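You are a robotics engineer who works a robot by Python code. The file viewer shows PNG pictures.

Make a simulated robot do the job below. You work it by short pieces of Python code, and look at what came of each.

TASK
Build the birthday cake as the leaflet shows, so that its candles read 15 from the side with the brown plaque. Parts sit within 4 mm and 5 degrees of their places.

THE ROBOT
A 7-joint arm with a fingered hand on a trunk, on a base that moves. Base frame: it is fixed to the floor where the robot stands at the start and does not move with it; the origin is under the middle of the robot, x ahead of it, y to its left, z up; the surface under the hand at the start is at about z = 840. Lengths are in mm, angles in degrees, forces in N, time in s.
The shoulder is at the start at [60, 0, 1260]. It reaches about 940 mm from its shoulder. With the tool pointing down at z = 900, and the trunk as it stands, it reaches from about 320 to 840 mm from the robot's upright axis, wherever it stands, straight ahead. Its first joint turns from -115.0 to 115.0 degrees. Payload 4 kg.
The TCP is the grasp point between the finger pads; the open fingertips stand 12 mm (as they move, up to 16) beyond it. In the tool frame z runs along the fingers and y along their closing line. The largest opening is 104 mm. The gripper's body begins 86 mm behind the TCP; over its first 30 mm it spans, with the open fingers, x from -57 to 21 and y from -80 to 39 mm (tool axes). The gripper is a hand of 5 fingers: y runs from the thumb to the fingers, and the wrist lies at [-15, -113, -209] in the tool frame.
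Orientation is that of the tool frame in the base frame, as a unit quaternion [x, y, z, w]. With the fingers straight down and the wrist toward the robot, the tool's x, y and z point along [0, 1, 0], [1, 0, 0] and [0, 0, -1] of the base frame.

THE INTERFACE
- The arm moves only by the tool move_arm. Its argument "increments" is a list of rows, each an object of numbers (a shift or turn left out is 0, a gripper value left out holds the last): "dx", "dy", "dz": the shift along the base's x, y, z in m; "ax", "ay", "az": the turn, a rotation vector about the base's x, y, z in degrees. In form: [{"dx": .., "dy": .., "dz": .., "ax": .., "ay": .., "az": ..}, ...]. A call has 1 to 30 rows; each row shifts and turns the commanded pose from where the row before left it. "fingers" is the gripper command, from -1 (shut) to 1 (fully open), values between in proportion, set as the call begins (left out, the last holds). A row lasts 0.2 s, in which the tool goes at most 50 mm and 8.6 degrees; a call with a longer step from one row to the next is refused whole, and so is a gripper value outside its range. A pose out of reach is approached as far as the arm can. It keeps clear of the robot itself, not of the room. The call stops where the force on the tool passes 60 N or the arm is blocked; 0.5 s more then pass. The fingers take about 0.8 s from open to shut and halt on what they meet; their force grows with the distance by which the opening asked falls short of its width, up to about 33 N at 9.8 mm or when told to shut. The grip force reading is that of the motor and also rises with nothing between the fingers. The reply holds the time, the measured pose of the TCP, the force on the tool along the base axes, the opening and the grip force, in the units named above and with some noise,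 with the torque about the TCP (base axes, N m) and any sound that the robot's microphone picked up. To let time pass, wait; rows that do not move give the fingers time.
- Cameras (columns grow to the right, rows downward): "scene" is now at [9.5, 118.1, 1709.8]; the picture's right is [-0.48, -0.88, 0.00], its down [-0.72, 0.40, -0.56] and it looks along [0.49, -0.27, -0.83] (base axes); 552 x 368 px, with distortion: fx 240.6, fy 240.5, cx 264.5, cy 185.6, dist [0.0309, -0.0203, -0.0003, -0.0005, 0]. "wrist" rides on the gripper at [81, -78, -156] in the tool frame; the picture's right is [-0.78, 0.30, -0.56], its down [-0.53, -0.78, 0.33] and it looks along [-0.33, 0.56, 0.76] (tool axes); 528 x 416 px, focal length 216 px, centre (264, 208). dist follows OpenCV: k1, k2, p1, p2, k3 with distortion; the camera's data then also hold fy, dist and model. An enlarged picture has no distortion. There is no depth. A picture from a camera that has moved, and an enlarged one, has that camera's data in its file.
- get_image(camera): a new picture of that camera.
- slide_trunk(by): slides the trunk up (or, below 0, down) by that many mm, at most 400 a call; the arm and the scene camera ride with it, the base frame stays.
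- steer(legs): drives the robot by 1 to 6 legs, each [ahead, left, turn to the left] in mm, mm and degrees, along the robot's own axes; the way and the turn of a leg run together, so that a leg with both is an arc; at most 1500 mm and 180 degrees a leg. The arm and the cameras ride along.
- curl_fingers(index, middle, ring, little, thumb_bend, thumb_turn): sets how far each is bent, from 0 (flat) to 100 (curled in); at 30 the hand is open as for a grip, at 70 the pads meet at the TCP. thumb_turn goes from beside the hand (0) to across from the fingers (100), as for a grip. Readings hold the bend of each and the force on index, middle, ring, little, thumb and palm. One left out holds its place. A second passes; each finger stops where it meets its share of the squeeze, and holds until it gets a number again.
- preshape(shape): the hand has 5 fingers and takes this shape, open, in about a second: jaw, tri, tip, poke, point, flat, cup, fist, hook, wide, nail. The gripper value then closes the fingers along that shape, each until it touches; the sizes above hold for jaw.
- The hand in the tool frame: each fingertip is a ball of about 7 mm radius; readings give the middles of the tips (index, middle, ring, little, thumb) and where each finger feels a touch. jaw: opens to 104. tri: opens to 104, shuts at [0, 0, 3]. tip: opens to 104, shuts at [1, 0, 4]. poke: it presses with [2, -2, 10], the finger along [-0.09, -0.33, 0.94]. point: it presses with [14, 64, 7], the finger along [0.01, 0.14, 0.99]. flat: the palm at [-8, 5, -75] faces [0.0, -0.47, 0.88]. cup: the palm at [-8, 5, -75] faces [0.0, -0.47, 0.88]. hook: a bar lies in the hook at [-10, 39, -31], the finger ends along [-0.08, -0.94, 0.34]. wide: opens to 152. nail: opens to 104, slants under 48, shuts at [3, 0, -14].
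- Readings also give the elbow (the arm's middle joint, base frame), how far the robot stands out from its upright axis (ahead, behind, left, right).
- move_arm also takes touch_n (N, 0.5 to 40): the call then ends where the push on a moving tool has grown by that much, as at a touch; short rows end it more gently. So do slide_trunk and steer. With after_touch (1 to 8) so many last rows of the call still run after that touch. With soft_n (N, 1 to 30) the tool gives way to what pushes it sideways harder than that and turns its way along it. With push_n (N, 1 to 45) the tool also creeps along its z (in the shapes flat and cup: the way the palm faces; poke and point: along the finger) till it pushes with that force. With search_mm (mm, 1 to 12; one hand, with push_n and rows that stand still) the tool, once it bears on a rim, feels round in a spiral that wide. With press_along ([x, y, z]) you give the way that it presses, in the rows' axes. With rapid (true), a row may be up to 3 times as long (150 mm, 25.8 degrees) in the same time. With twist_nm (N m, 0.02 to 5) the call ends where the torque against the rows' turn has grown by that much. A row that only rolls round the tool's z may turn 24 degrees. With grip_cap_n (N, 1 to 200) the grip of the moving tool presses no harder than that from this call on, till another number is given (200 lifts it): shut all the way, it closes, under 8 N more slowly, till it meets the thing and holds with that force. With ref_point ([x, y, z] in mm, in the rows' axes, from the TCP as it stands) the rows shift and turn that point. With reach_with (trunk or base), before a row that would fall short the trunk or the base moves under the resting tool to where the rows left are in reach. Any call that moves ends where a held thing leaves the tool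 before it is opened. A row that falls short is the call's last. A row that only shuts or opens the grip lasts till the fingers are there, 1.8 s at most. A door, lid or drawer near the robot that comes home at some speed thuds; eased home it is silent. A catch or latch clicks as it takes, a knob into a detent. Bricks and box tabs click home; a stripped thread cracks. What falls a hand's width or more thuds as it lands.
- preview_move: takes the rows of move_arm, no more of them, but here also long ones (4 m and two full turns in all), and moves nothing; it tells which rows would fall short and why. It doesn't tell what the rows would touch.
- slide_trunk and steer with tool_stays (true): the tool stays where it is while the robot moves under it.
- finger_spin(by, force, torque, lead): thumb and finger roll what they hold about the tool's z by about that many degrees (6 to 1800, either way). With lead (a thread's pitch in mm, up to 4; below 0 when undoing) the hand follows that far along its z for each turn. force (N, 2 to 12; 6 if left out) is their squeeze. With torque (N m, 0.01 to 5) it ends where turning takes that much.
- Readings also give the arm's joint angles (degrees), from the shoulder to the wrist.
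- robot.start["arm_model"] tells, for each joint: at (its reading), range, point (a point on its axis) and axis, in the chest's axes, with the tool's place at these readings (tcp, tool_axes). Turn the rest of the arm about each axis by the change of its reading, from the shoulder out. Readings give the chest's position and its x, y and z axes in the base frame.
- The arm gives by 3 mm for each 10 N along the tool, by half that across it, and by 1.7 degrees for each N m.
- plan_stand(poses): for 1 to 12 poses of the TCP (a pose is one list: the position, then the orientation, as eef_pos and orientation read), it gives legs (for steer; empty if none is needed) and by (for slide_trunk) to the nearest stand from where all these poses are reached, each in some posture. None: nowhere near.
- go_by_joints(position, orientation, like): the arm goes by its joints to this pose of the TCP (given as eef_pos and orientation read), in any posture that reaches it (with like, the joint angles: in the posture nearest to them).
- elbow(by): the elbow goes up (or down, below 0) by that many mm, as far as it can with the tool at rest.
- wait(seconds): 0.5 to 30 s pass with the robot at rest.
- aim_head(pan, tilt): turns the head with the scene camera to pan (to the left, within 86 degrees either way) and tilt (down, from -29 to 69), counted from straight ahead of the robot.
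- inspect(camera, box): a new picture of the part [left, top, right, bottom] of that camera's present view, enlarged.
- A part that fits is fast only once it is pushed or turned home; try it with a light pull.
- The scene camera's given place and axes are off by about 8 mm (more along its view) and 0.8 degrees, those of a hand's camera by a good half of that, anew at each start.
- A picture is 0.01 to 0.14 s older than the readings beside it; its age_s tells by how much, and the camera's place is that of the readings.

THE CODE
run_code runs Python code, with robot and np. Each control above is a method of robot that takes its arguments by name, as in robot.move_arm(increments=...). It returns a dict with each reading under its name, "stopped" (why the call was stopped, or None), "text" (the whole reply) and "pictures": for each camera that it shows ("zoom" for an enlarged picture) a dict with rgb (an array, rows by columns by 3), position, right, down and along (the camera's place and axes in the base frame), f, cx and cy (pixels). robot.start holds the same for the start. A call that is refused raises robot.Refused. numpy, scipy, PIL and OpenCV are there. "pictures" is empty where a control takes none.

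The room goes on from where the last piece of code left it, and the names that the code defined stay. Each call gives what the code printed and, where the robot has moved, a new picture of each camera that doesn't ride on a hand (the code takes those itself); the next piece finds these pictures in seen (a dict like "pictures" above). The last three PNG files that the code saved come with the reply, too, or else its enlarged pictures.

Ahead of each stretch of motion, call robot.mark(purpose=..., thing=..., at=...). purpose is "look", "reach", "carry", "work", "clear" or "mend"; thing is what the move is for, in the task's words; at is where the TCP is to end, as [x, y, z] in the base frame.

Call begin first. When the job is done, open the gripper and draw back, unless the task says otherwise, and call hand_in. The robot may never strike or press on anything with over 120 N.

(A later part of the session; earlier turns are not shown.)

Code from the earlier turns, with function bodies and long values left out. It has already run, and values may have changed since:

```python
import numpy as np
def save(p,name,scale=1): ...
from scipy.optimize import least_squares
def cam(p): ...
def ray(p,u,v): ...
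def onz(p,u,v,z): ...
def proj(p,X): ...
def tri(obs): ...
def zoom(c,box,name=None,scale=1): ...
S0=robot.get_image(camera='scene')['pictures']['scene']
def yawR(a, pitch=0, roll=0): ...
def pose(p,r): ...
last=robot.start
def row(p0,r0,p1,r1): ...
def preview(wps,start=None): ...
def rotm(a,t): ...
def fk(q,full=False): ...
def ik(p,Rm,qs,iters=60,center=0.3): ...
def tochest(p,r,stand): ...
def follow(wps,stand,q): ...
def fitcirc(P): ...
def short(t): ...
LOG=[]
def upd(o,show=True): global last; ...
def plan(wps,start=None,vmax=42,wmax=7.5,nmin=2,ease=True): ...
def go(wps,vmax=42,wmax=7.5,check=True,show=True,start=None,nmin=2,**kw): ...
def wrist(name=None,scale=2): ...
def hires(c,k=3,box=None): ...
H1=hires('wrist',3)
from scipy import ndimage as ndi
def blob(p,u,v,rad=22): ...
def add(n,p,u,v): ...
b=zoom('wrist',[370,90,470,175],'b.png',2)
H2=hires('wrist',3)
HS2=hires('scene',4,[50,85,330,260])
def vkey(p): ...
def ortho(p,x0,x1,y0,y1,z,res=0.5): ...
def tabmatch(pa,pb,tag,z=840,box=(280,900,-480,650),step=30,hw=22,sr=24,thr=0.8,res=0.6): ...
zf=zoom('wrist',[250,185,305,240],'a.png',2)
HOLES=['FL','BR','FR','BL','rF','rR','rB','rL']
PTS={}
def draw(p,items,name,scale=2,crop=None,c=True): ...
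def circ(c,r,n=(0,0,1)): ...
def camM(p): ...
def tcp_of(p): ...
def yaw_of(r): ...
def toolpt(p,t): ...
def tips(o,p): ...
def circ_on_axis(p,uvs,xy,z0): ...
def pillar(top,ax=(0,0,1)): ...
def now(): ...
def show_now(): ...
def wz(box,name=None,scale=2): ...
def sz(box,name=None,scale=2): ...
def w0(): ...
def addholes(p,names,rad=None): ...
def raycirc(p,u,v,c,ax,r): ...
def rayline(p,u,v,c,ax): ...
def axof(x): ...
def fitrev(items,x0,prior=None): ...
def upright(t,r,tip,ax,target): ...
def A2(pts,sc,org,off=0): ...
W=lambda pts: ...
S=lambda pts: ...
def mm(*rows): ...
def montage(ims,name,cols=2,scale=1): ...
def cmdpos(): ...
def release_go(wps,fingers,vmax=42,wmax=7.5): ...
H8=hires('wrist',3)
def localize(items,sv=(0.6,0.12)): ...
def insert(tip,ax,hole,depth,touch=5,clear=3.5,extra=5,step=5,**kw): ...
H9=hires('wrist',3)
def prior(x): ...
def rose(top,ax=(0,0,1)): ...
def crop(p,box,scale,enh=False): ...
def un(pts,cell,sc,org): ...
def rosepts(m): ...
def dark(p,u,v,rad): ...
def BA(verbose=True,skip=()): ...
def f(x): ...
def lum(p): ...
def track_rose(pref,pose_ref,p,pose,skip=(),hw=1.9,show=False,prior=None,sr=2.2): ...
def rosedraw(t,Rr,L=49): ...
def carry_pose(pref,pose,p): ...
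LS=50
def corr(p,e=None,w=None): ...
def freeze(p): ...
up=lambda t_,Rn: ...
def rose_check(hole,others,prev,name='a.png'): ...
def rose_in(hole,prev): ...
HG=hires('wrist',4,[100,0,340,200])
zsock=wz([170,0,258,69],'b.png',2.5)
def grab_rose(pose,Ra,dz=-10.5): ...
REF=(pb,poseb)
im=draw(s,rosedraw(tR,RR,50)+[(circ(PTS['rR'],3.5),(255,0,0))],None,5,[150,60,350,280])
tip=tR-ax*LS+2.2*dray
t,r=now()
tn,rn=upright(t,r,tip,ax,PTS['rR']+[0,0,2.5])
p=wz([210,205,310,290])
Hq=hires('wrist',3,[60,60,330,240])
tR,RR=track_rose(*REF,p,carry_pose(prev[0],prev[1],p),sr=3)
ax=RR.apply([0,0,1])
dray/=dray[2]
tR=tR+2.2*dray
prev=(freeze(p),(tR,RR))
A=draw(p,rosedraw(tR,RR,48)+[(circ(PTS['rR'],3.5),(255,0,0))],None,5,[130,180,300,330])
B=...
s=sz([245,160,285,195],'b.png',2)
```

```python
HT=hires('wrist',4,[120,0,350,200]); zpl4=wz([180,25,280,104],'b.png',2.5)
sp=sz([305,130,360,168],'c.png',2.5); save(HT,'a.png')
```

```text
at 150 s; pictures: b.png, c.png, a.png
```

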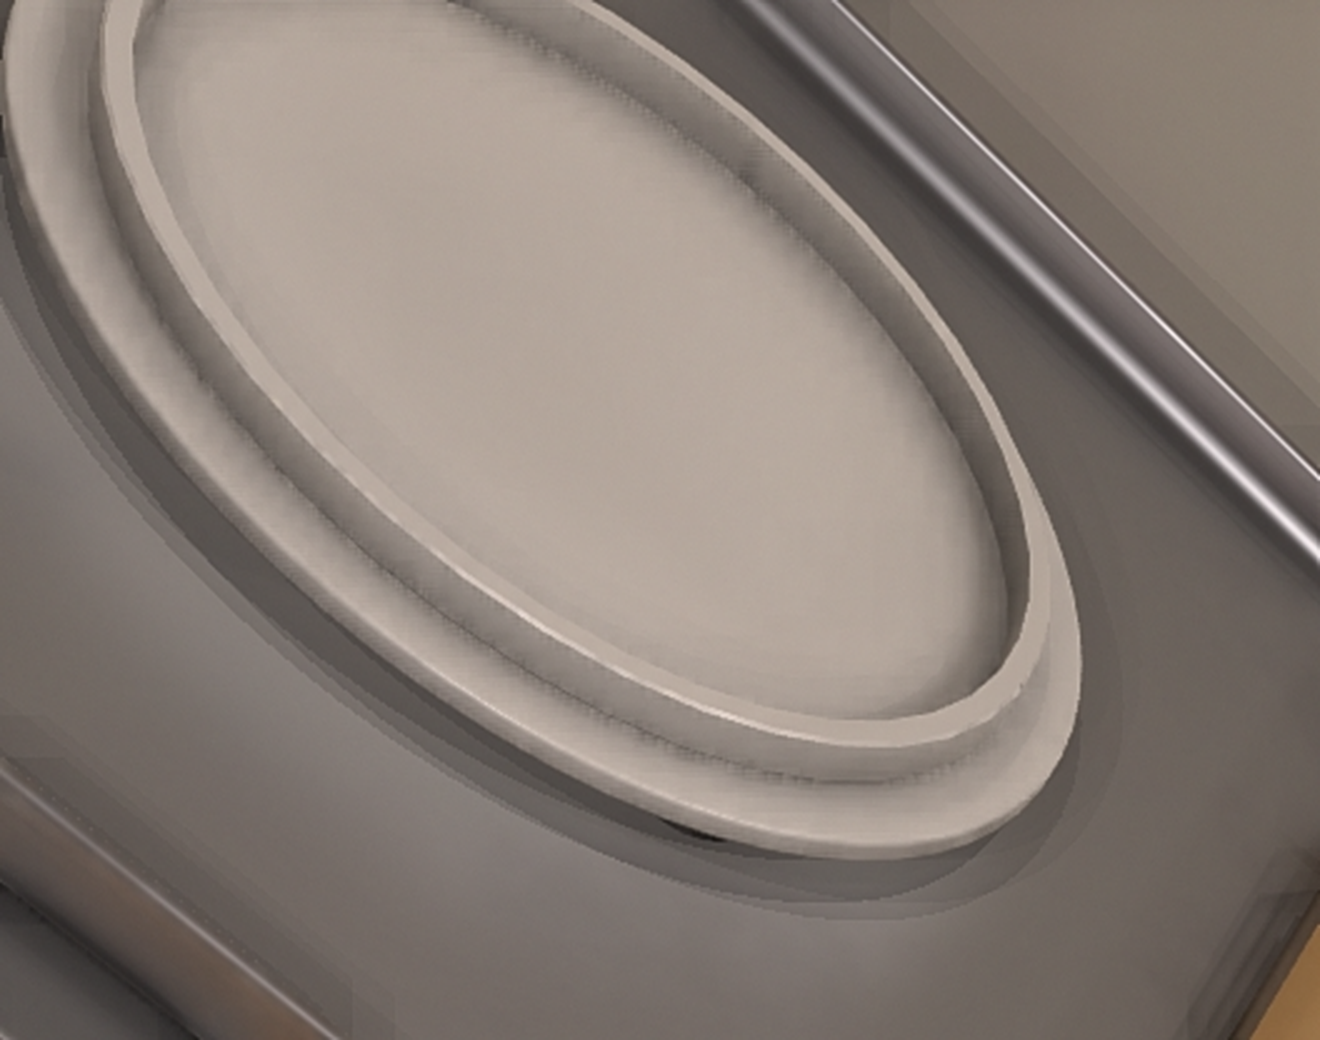

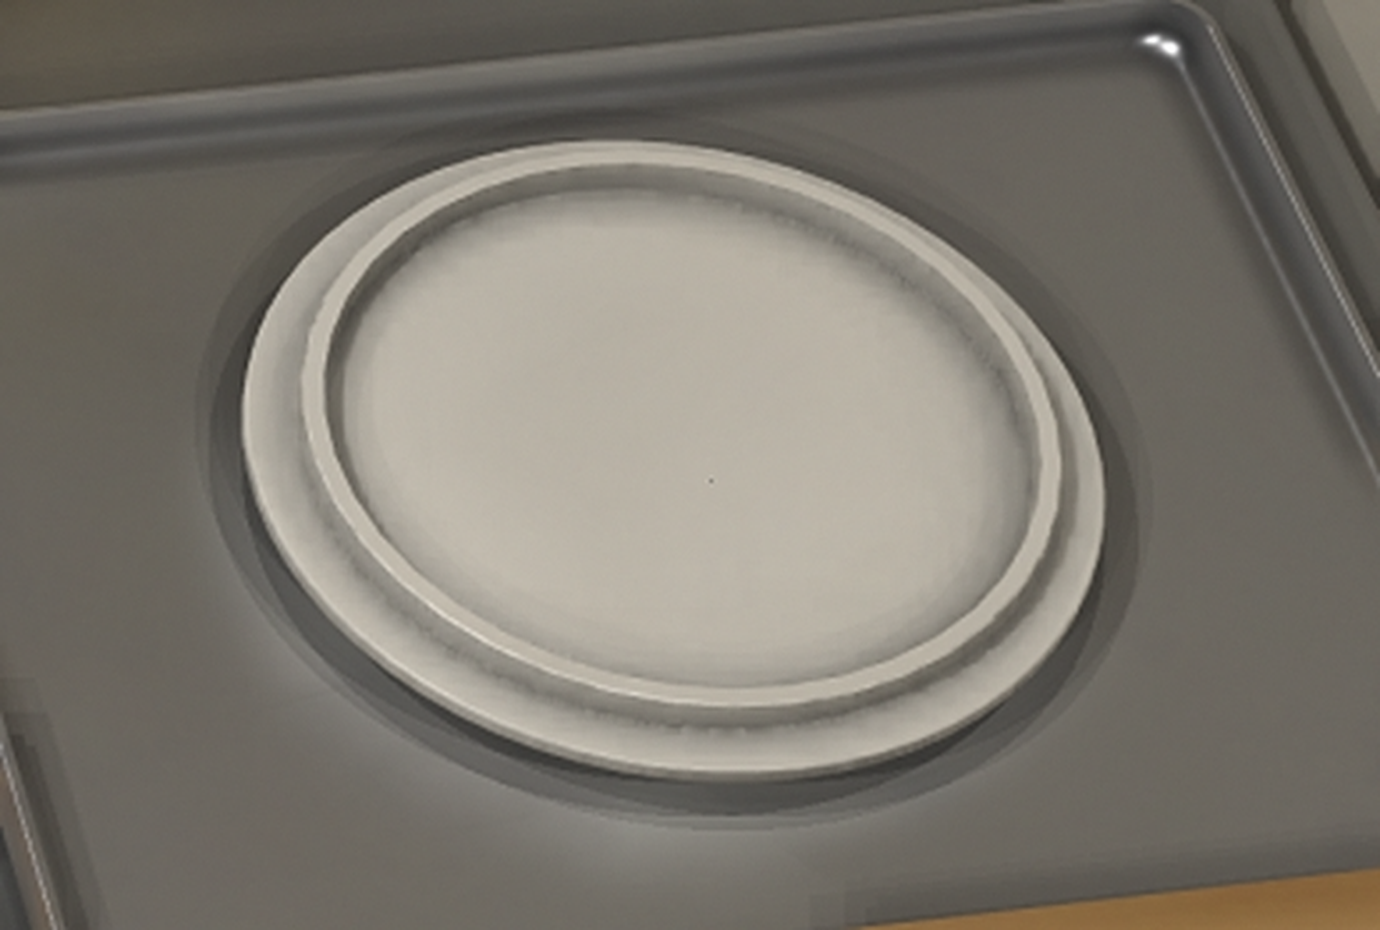

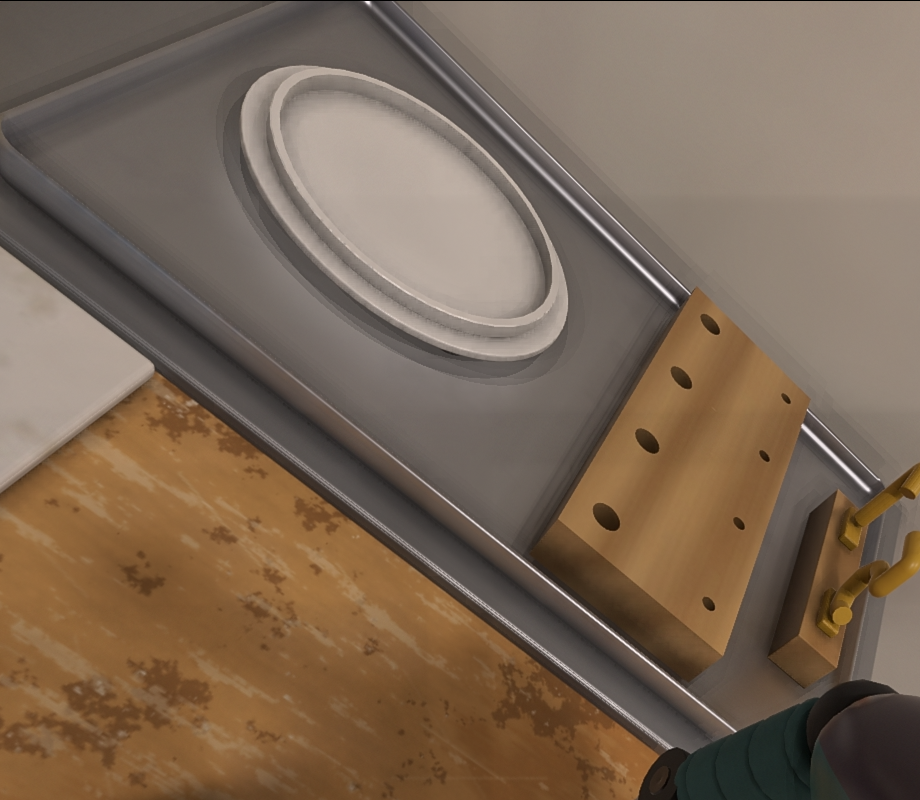

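```python
def dark(p,u,v,rad,z=None):
    z=PTS['k1'][2] if z is None else z
    q=corr(p); c=onz(q,u,v,z)[:2]; g=p['rgb'][...,0].astype(float)
    for it in range(3):
        X=[]
        for a in np.linspace(0,2*np.pi,48,endpoint=False):
            s=np.arange(rad*0.55,rad*1.45,0.05); P=np.c_[c[0]+s*np.cos(a),c[1]+s*np.sin(a),0*s+z]; uv=proj(q,P)-0.5
            d=ndi.gaussian_filter1d(ndi.map_coordinates(g,[uv[:,1],uv[:,0]],order=1),5,order=1); X.append(P[d.argmax()])
        X=np.array(X); cc,rr,_=fitcirc(X)
        for k in range(3):
            e=np.abs(np.linalg.norm(X[:,:2]-cc,axis=1)-rr); cc,rr,sd=fitcirc(X[e<=np.percentile(e,70)])
        c=cc
    return proj(q,np.r_[cc,z])[0],cc,rr,sd
for n,p,u,v,rad in [('k1',HT,606,516,7.4),('k2',HT,647,440,7.4),('k3',HT,681,377,7.4),('k4',HT,710,324,7.4),('h1',HT,709,603,3.9),('k1',HG,589,292,7.4),('k2',HG,636,240,7.4),('k3',HG,675,196,7.4),('k4',HG,708,158,7.4),('h1',HG,690,386,3.9)]:
    uv,cc,rr,sd=dark(p,u,v,rad); print(n,cc,rr.round(2),sd.round(2),end=' | '); add(n,p,*uv)
print(); addholes(HG,['rR']); tabmatch(HS2,HT,'sT',step=20); tabmatch(HS2,HG,'sG',step=20); tabmatch(H2,HT,'2T',step=20)
BA(True)
data=[(sp,2.5,{'F':[(243,410),(620,140),(1105,500),(320,232),(1010,320)],'O':[(304,400),(1060,460),(745,706)],'I':[(324,385),(1040,460),(745,688),(630,164)],'IB':[(640,191)]}),
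(zpl4,2.5,{'O':[(100,70),(200,345),(470,585),(860,747),(1048,600)],'I':[(133,70),(860,718),(1030,560)],'OB':[(820,783),(280,470)],'F':[(1082,670),(870,848),(8,90)],'FB':[(870,859)]}),
(H8,1,{'F':[(367,460),(505,338),(728,520),(600,653)],'O':[(398,450),(600,628)],'I':[(411,450),(595,616),(520,361)]}),
(H9,1,{'F':[(304,360),(440,250),(687,470),(560,579)],'O':[(337,350),(560,551)],'I':[(352,350),(560,541)]})]
def pl_circ(x): return {'F':(x[2],x[3]),'FB':(x[2],x[3]-x[7]),'O':(x[4],x[6]),'I':(x[5],x[6]),'OB':(x[4],x[3]),'IB':(x[5],x[3])}
ez=np.array([0,0,1.])
def f(x):
    C=pl_circ(x); return [raycirc(corr(p),u/sc,v/sc,np.r_[x[:2],C[k][1]],ez,C[k][0]) for p,sc,D in data for k in D for u,v in D[k]]
s_=least_squares(f,[545,-530,80,858,70,67,865,3],loss='soft_l1',f_scale=0.4); PLX=s_.x; print(PLX,np.round(s_.fun,1))
def plate(c,x=None,ax=ez,keys=('F','O','I','OB')):
    x=PLX if x is None else x; C=pl_circ(x); return [(circ(np.array(c)+ax*(C[k][1]-x[3]),C[k][0],ax),) for k in keys]
PC0=np.r_[PLX[:2],PLX[3]]
draw(zsock,plate(PC0),'a.png',2.5); draw(zpl4,plate(PC0),'b.png',2.5);
```

```text
k1 [ 445.24 -382.87] 7.31 0.04 | k2 [ 421.07 -446.32] 7.29 0.07 | k3 [ 396.8  -509.76] 7.28 0.07 | k4 [ 372.49 -573.25] 7.31 0.07 | h1 [ 387.41 -360.66] 3.81 0.04 | k1 [ 445.11 -382.23] 7.33 0.06 | k2 [ 420.8  -445.67] 7.35 0.07 | k3 [ 396.48 -509.12] 7.26 0.08 | k4 [ 372.32 -572.3 ] 7.26 0.12 | h1 [ 387.19 -359.93] 3.87 0.06 | 
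rR [0.56 0.8 ]; 
sT 34 [1.55 0.31]
sG 11 [1.37 1.54]
2T 33 [1.23 0.75]
wrist [-3.88 -2.48 -2.03  0.13  0.01  0.29] +- [0.37 0.31 0.62 0.05 0.04 0.05]
scene [ 2.46  3.06  2.28 -0.27 -0.62  0.06] +- [0.86 0.82 0.94 0.04 0.05 0.05]
rack,table,cake z [867.83 838.85 933.86] [0.78 0.76 0.74] median res 0.04 known [0.99 0.54 0.72 1.39]
FL [506.12  -3.8  933.86] 0.04 | BR [ 557.94 -110.78  933.86] 0.05 | FR [478.56 -83.19 933.86] 0.06 | BL [585.51 -31.4  933.86] 0.05 | rF [450.82 -29.11 933.86] 0.03 | rR [ 503.87 -138.6   933.86] 0.11 | rB [613.34 -85.57 933.86] 0.07 | rL [560.31  23.96 933.85] 0.17 | sL [607.56 201.75 910.73] 0.08 | sR [605.98 159.76 910.73] 0.1 | ro1 [ 386.68 -360.89  893.82] 0.66 | ro2 [ 362.67 -424.36  894.12] 0.55 | ro3 [ 338.36 -487.81  893.64] 1.27 | ro4 [ 314.1  -551.48  893.06] 0.49 | rkA [ 380.09 -333.79  867.83] 0.38 | rkA0 [ 380.05 -333.77  843.84] 0.52 | cbA [ 298.56 -361.67  865.9 ] 0.51 | cbB [ 324.5  -371.84  865.33] 0.27 | cbC [ 249.4  -491.33  866.93] 0.21 | cbD [ 274.55 -502.01  865.86] 0.38 | wick5 [ 300.54 -396.04  936.41] 0.35 | wick1 [ 271.97 -470.62  936.53] 0.11 | pin1 [ 444.73 -383.24  977.69] 0.49 | pin2 [ 420.38 -446.49  978.05] 0.06 | rkB [ 469.61 -368.07  867.82] 0.27 | cbA0 [ 298.74 -361.18  844.35] 1.05 | cbB0 [ 324.21 -371.77  842.76] 0.16 | k1 [ 444.64 -383.09  867.83] 0.11 | k2 [ 420.37 -446.65  867.83] 0.16 | k3 [ 396.   -510.23  867.82] 0.12 | k4 [ 371.74 -573.61  867.83] 0.03 | h1 [ 386.73 -360.83  867.83] 0.07 | 
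[ 543.66 -530.12   82.04  857.64   71.87   67.51  864.28    2.71] [ 0.  -0.2 -0.2  1.1 -3.3 -0.3 -0.2 -0.1  0.2  0.3 -0.1  0.6  0.1 -0.   2.4  0.2 -0.  -0.3  0.1 -0.4  0.7 -0.  -0.5 -0.1  0.5 -0.3 -0.  -0.1 -0.1  0.3  0.1
 -0.   0.9 -0.1 -0.2 -2.8 -0.2  0.1  0.2  0.2  0.3  0.   0.  -0.3]
at 150 s; pictures: a.png, b.png
```

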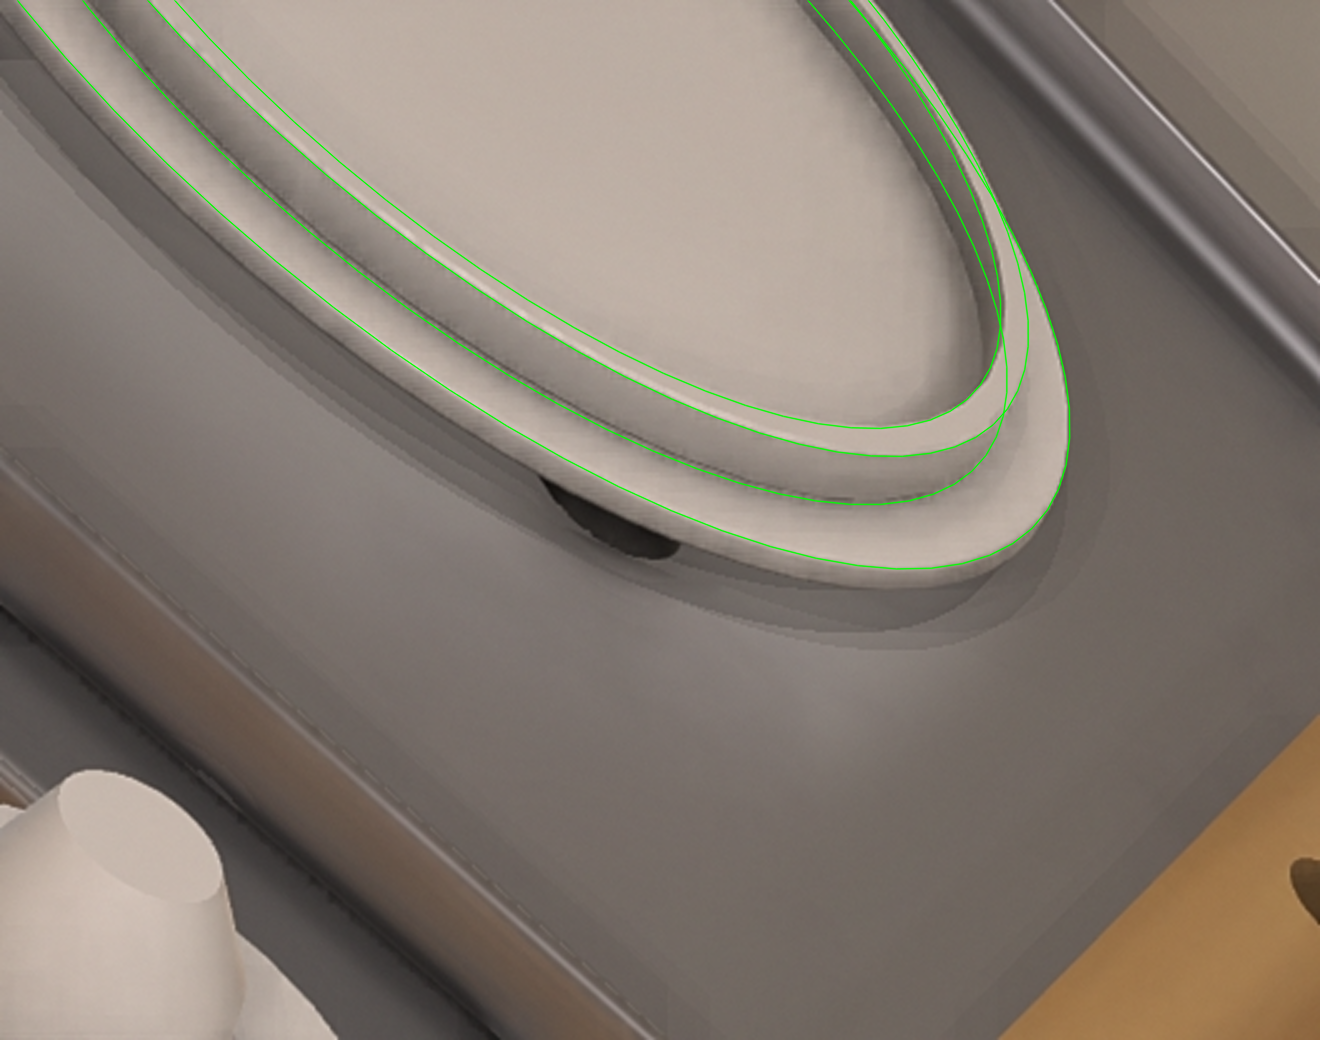

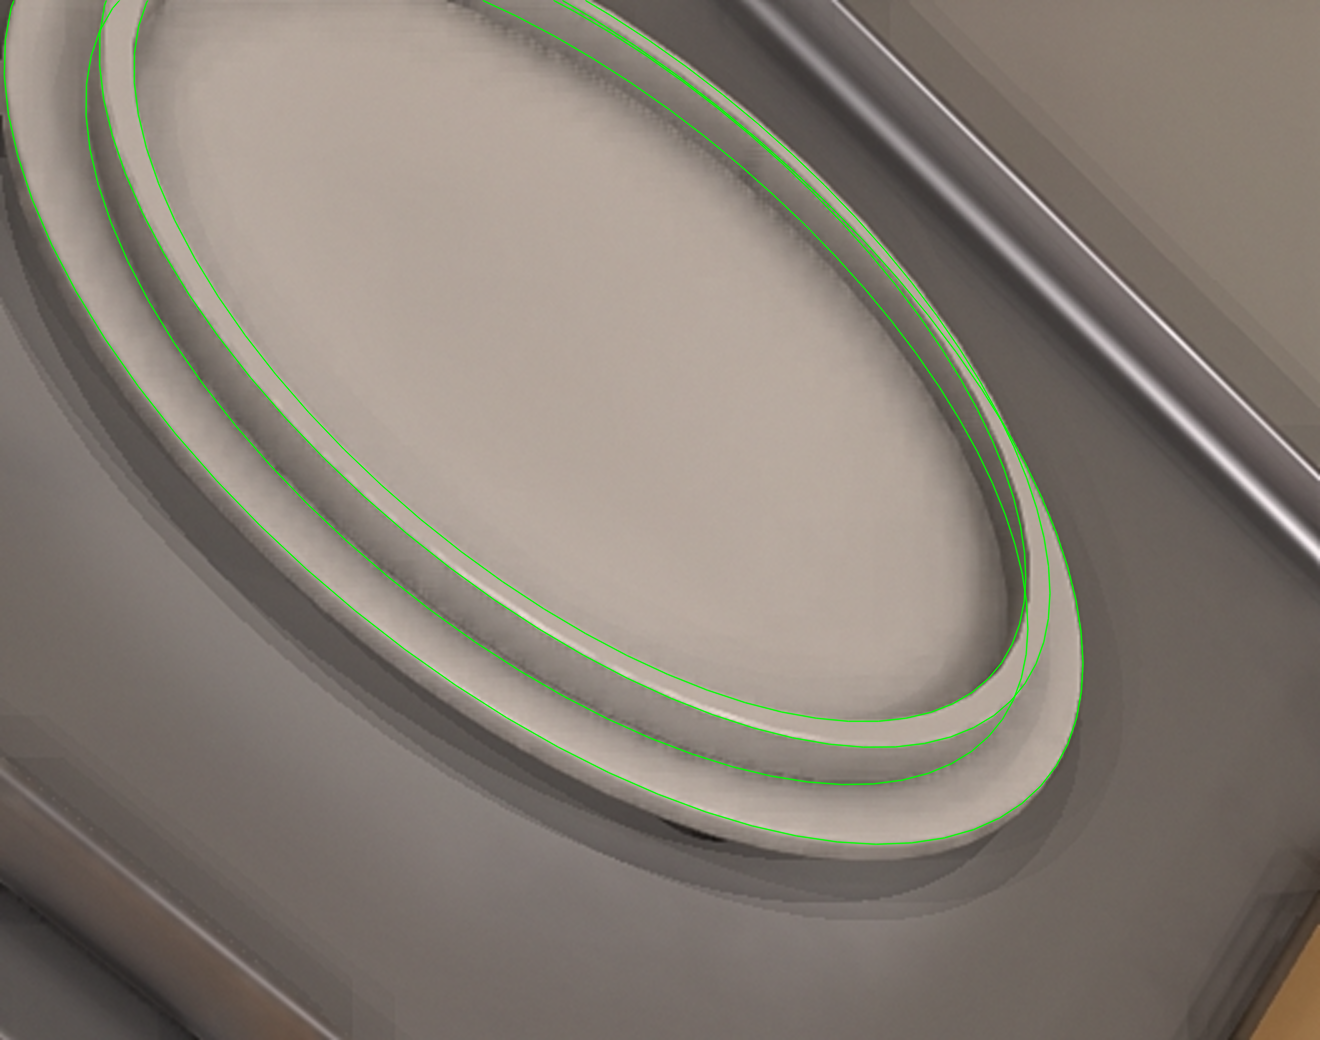

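```python
A=crop(zsock,[205,180,285,235],12,(0.5,70)); B=crop(zpl4,[250,310,310,350],12,(0.2,70)); montage([A,B],'a.png',1)
for z in (842.5,843.5,844.5):
    P=[onz(corr(zsock),u/2.5,v/2.5,z) for u,v in [(545,489),(560,512),(590,538),(620,553),(648,559),(668,554)]]
    c,rr,sd=fitcirc(P); d=c-PLX[:2]; print(z,c,rr,sd,np.linalg.norm(d),np.degrees(np.arctan2(d[1],d[0])))
CC=np.mean([PTS[n] for n in('FL','FR','BL','BR')],0); print(CC,[(n,np.linalg.norm((PTS[n]-CC)[:2]).round(2),np.degrees(np.arctan2(*(PTS[n]-CC)[1::-1])).round(2)) for n in HOLES])
```

```text
842.5 [ 519.58 -475.4 ] 9.338573658989585 0.20848318779507594 59.788061478690395 113.75825955597996
843.5 [ 519.72 -473.51] 9.302813121370374 0.20768483559095305 61.47185898213263 112.92295269634813
844.5 [ 519.87 -471.61] 9.267052583814205 0.20688648338625854 63.16802379373866 112.13234392615136
[532.03 -57.29 933.86] [('FL', np.float64(59.44), np.float64(115.85)), ('BR', np.float64(59.43), np.float64(-64.15)), ('FR', np.float64(59.42), np.float64(-154.16)), ('BL', np.float64(59.42), np.float64(25.84)), ('rF', np.float64(85.97), np.float64(160.86)), ('rR', np.float64(86.05), np.float64(-109.11)), ('rB', np.float64(86.09), np.float64(-19.18)), ('rL', np.float64(86.03), np.float64(70.81))]
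at 150 s; pictures: a.png
```

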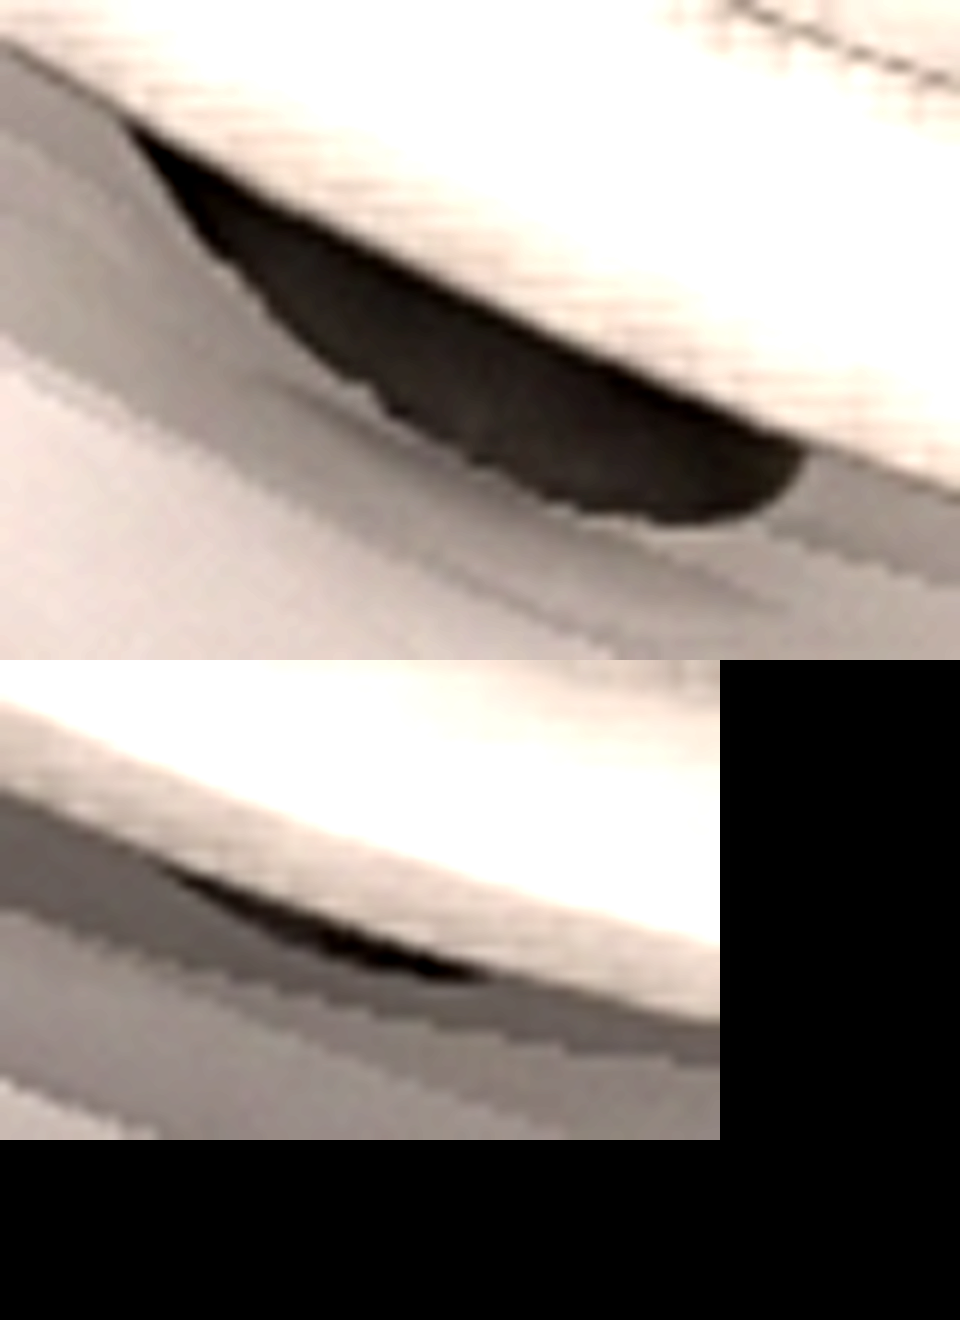

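```python
c8=corr(H8); c2=corr(H2)
print('bottle base near edge',onz(c8,440,205,839),'cap',tri([(corr(b),480/2,730/2),(corr(S0),314.3,76)]))
print('bowl',onz(c8,690,270,839),'bag',onz(c2,370,358,845),onz(c2,250,330,845))
t,r=now(); Rp=yawR(-50)
print(short(preview([(t+[0,0,95],r),([530,-380,1020],yawR(-70)),([543,-530,930],Rp),([543,-530,850],Rp),([543,-530,950],Rp),([535,-300,1060],Rp),([532,-57,1060],Rp),([532,-57,1010],Rp)])))
```

```text
bottle base near edge [ 721.53 -525.47  839.  ] cap (array([ 750.39, -525.34, 1111.26]), [0.24, 0.24])
bowl [ 703.63 -673.98  839.  ] bag [ 716.37 -355.14  845.  ] [ 727.47 -307.01  845.  ]
every row is in reach
at 150 s; pictures: scene
```

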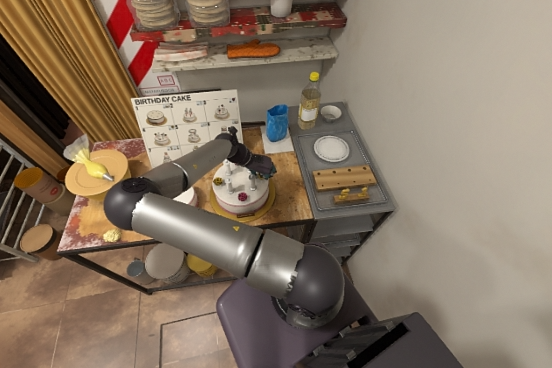

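```python
robot.mark(purpose='clear',thing='yellow rose',at=[float(x) for x in t+[0,0,50]])
upd(robot.move_arm(increments=[dict()],fingers=0.0))
robot.mark(purpose='reach',thing='plate',at=[543.,-530.,850.])
go([(t+[-2,-5,55],r),([495,-200,1030],yawR(-100)),([525,-420,990],yawR(-62)),([543.5,-530,905],Rp)],start=(cmdpos(),r))
upd(robot.preshape(shape='wide')); print(last['text']); show_now()
HP=hires('wrist',3); draw(HP,plate(PC0)+tips(last,HP),'a.png',1); s8=sz([205,140,275,200],'b.png')
```

```text
t 151.5 stop None pos [505.4, -136.7, 950.1] yaw -109.0 z-axis [ 0.02 -0.01 -1.  ] F [0.2, -0.1, -1.1] T [0.01, -0.05, -0.01] w 51.7 gf 0.1 ff [0.0, 0.0, 0.0, 0.1, 0.0, 0.1] q [-40.  82. -65.  95.  42.  49.  81.]
t 155.7 stop None pos [543.8, -529.9, 903.7] yaw -49.7 z-axis [ 0.01 -0.   -1.  ] F [0.5, -0.6, -0.2] T [-0.01, -0.03, -0.04] w 51.7 gf 0.1 ff [0.0, 0.0, 0.0, 0.1, 0.0, 0.1] q [ 45.  76.  -8.  56.  22.  12. -14.]
t 156.6 stop None pos [543.8, -529.9, 903.9] yaw -49.7 z-axis [ 0.01 -0.   -1.  ] F [-0.1, -0.3, 0.9] T [-0.01, -0.01, -0.03] w 150.2 gf 0.1 ff [0.0, 0.1, 0.0, 0.1, 0.0, 0.1] q [ 45.  76.  -8.  56.  22.  12. -14.]
time: 156.6
eef_pos: [543.8, -529.9, 903.9]
orientation: [0.939, 0.345, 0.002, 0.003]
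ft_force: [-0.1, -0.3, 0.9]
ft_torque: [-0.01, -0.01, -0.03]
gripper_width: 150.2
gripper_force: 0.1
shape: wide
bend: [15.0, 18.0, 19.0, 16.0, 0.0, 100.0]
finger forces: [0.0, 0.1, 0.0, 0.1, 0.0, 0.1]
fingertips: [[5.7, 81.9, -14.2], [-11.2, 79.4, -10.9], [-27.4, 75.4, -10.9], [-45.7, 67.0, -28.0], [0.0, -82.9, -14.0]]
joint angles: [44.9, 75.6, -7.8, 56.2, 21.8, 11.6, -14.5]
elbow: [299.0, -240.8, 1344.8]
trunk travel left (down, up): [-838.0, 152.0]
robot x, y, heading: [2.6, 4.0, 0.0]
stands out: [612.0, 276.0, 276.0, 622.0]
chest position: [2.8, -0.4, 1258.9]
chest axes: [[1.0, 0.0, -0.0016], [0.0, 1.0, 0.0012], [0.0016, -0.0012, 1.0]]
head pan, tilt: [-29.0, 55.8]
now [ 543.43 -532.52  903.53] yaw -49.68 tilt [ 0.23 -0.34]
at 157 s; pictures: scene, a.png, b.png
```

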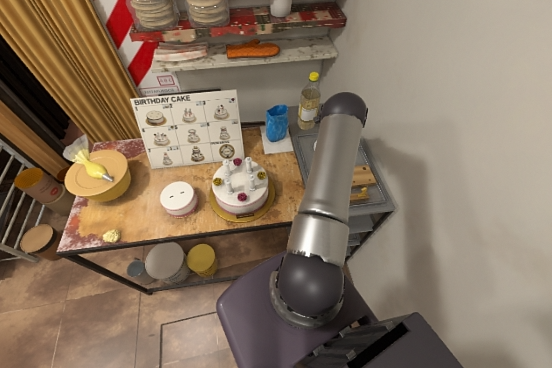

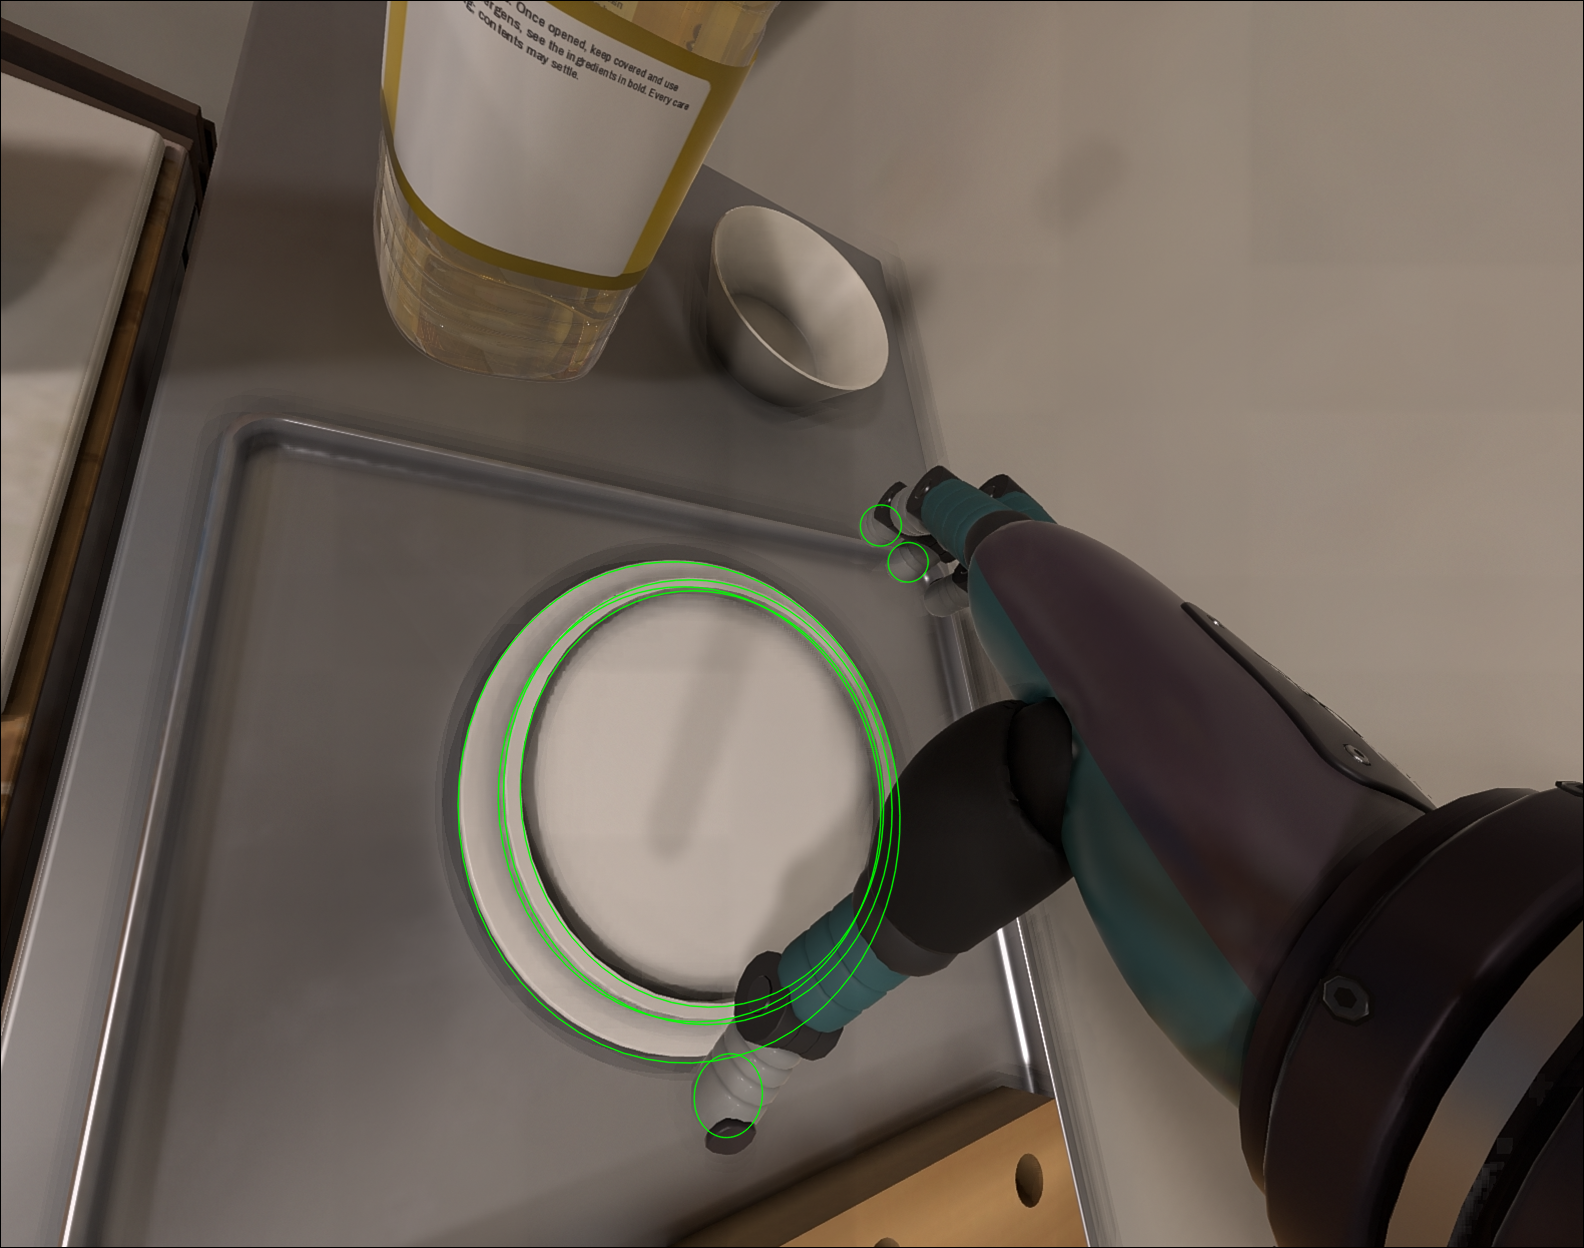

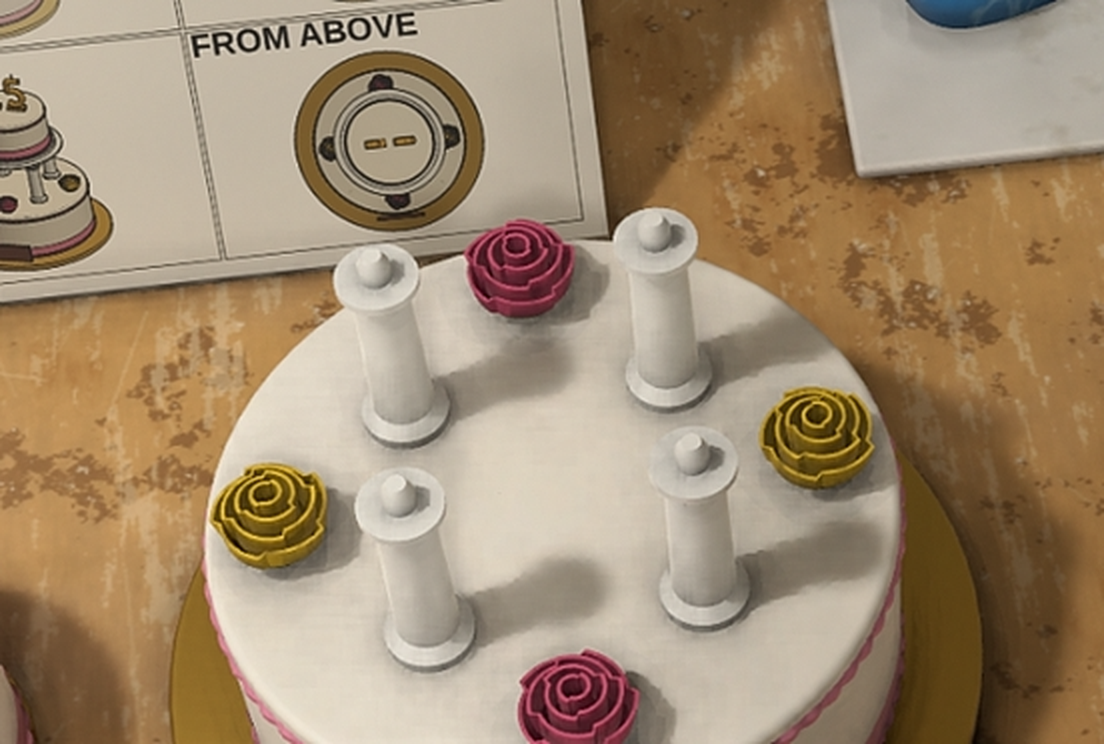

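```python
za=wz([215,290,315,395],'a.png',2); zb_=wz([275,145,345,215],'b.png',2)
def ontool(p,u,v,x):
    t,r=tcp_of(p); o,d=ray(corr(p,w=np.zeros(6)),u,v); o=r.inv().apply(o-t); d=r.inv().apply(d); return o+d*(x-o[0])/d[0]
print(ontool(HP,768,992,9),ontool(HP,728,1095,0))
```

```text
[  9.   -64.81 -32.26] [  0.   -83.03 -13.87]
at 157 s; pictures: a.png, b.png
```

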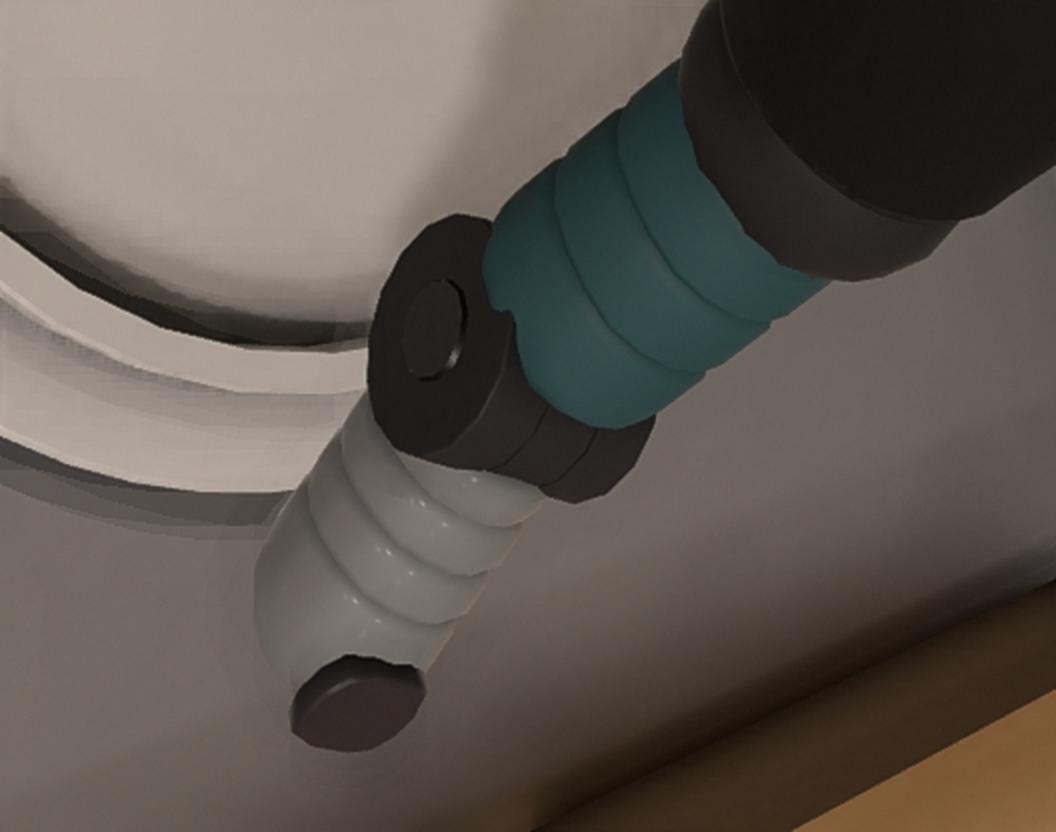

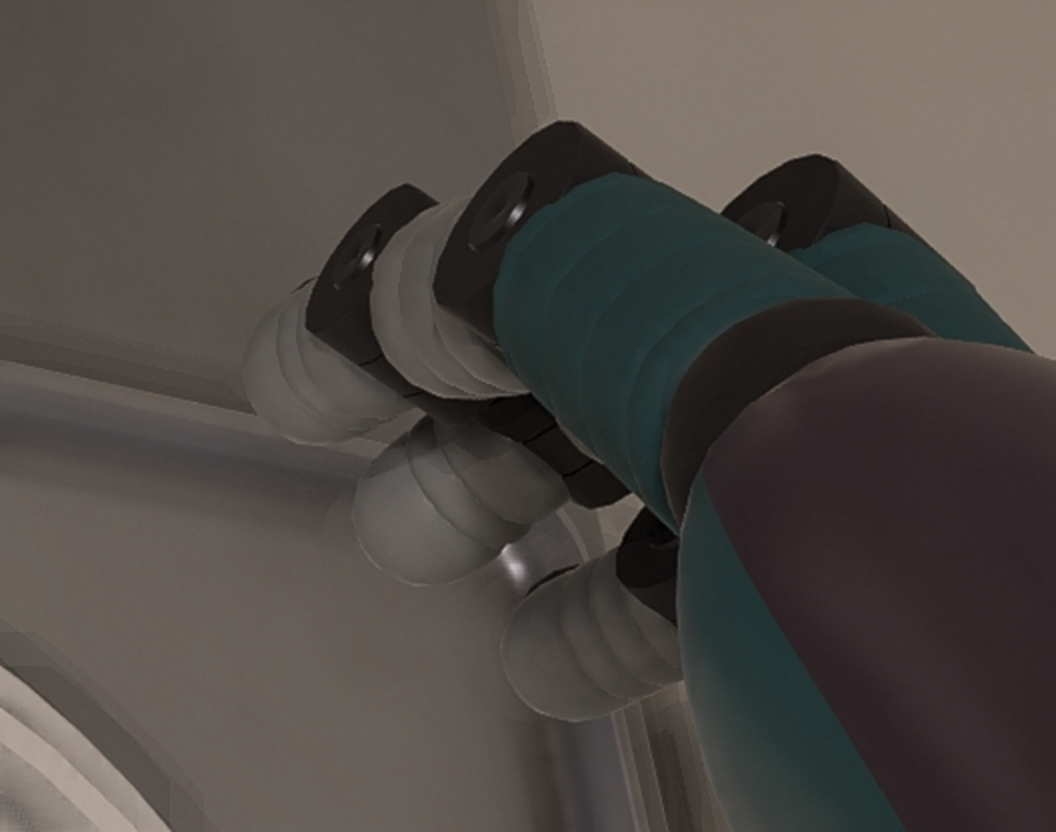

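```python
def ang(a,b_): return np.degrees(np.arctan2(b_[1]-a[1],b_[2]-a[2]))
for nm,p,ip,tipT,dip,pip,tipI in [('wide',None,(za,435/2,330/2),last['fingertips'][4],(zb_,358/2,254/2),(zb_,498/2,211/2),last['fingertips'][0]),
    ('open',None,(H1,670+(1305-840)/6,880+305/6),LOG[1]['fingertips'][4],(H1,650+455/2.5,500+185/2.5),(H1,650+558/2.5,500+143/2.5),LOG[1]['fingertips'][0]),
    ('56',None,(H2,650+342/3,500+1165/3),LOG[2]['fingertips'][4],(zf,457/2,228/2),(zf,712/2,22/2),LOG[2]['fingertips'][0])]:
    IP=ontool(*ip,tipT[0]+8.5); D=ontool(*dip,tipI[0]+7.5); Pp=ontool(*pip,tipI[0]+8.5)
    print(nm,'thumb IP',IP,'tip',tipT,'slant %.0f'%ang(IP,tipT),'len',np.linalg.norm((IP-tipT)[1:]).round(1),'| index PIP',Pp,'DIP',D,'tip',tipI,'slant %.0f'%ang(D,tipI),'len',np.linalg.norm((D-tipI)[1:]).round(1))
```

```text
wide thumb IP [  8.5  -65.5  -28.81] tip [0.0, -82.9, -14.0] slant -50 len 22.9 | index PIP [ 14.2   69.66 -46.15] DIP [ 13.2   80.22 -26.21] tip [5.7, 81.9, -14.2] slant 8 len 12.1
open thumb IP [  8.4  -53.42 -15.83] tip [-0.1, -60.3, 2.3] slant -21 len 19.4 | index PIP [ 17.8   44.19 -36.75] DIP [ 16.8   51.18 -13.33] tip [9.3, 58.0, 2.7] slant 23 len 17.4
56 thumb IP [  8.5  -43.96 -17.39] tip [0.0, -36.0, 3.1] slant 21 len 22.0 | index PIP [ 17.5  45.  -34.3] DIP [16.5  42.24 -9.77] tip [9.0, 35.6, 4.7] slant -25 len 15.9
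at 157 s; pictures: none, as the robot has not moved
```

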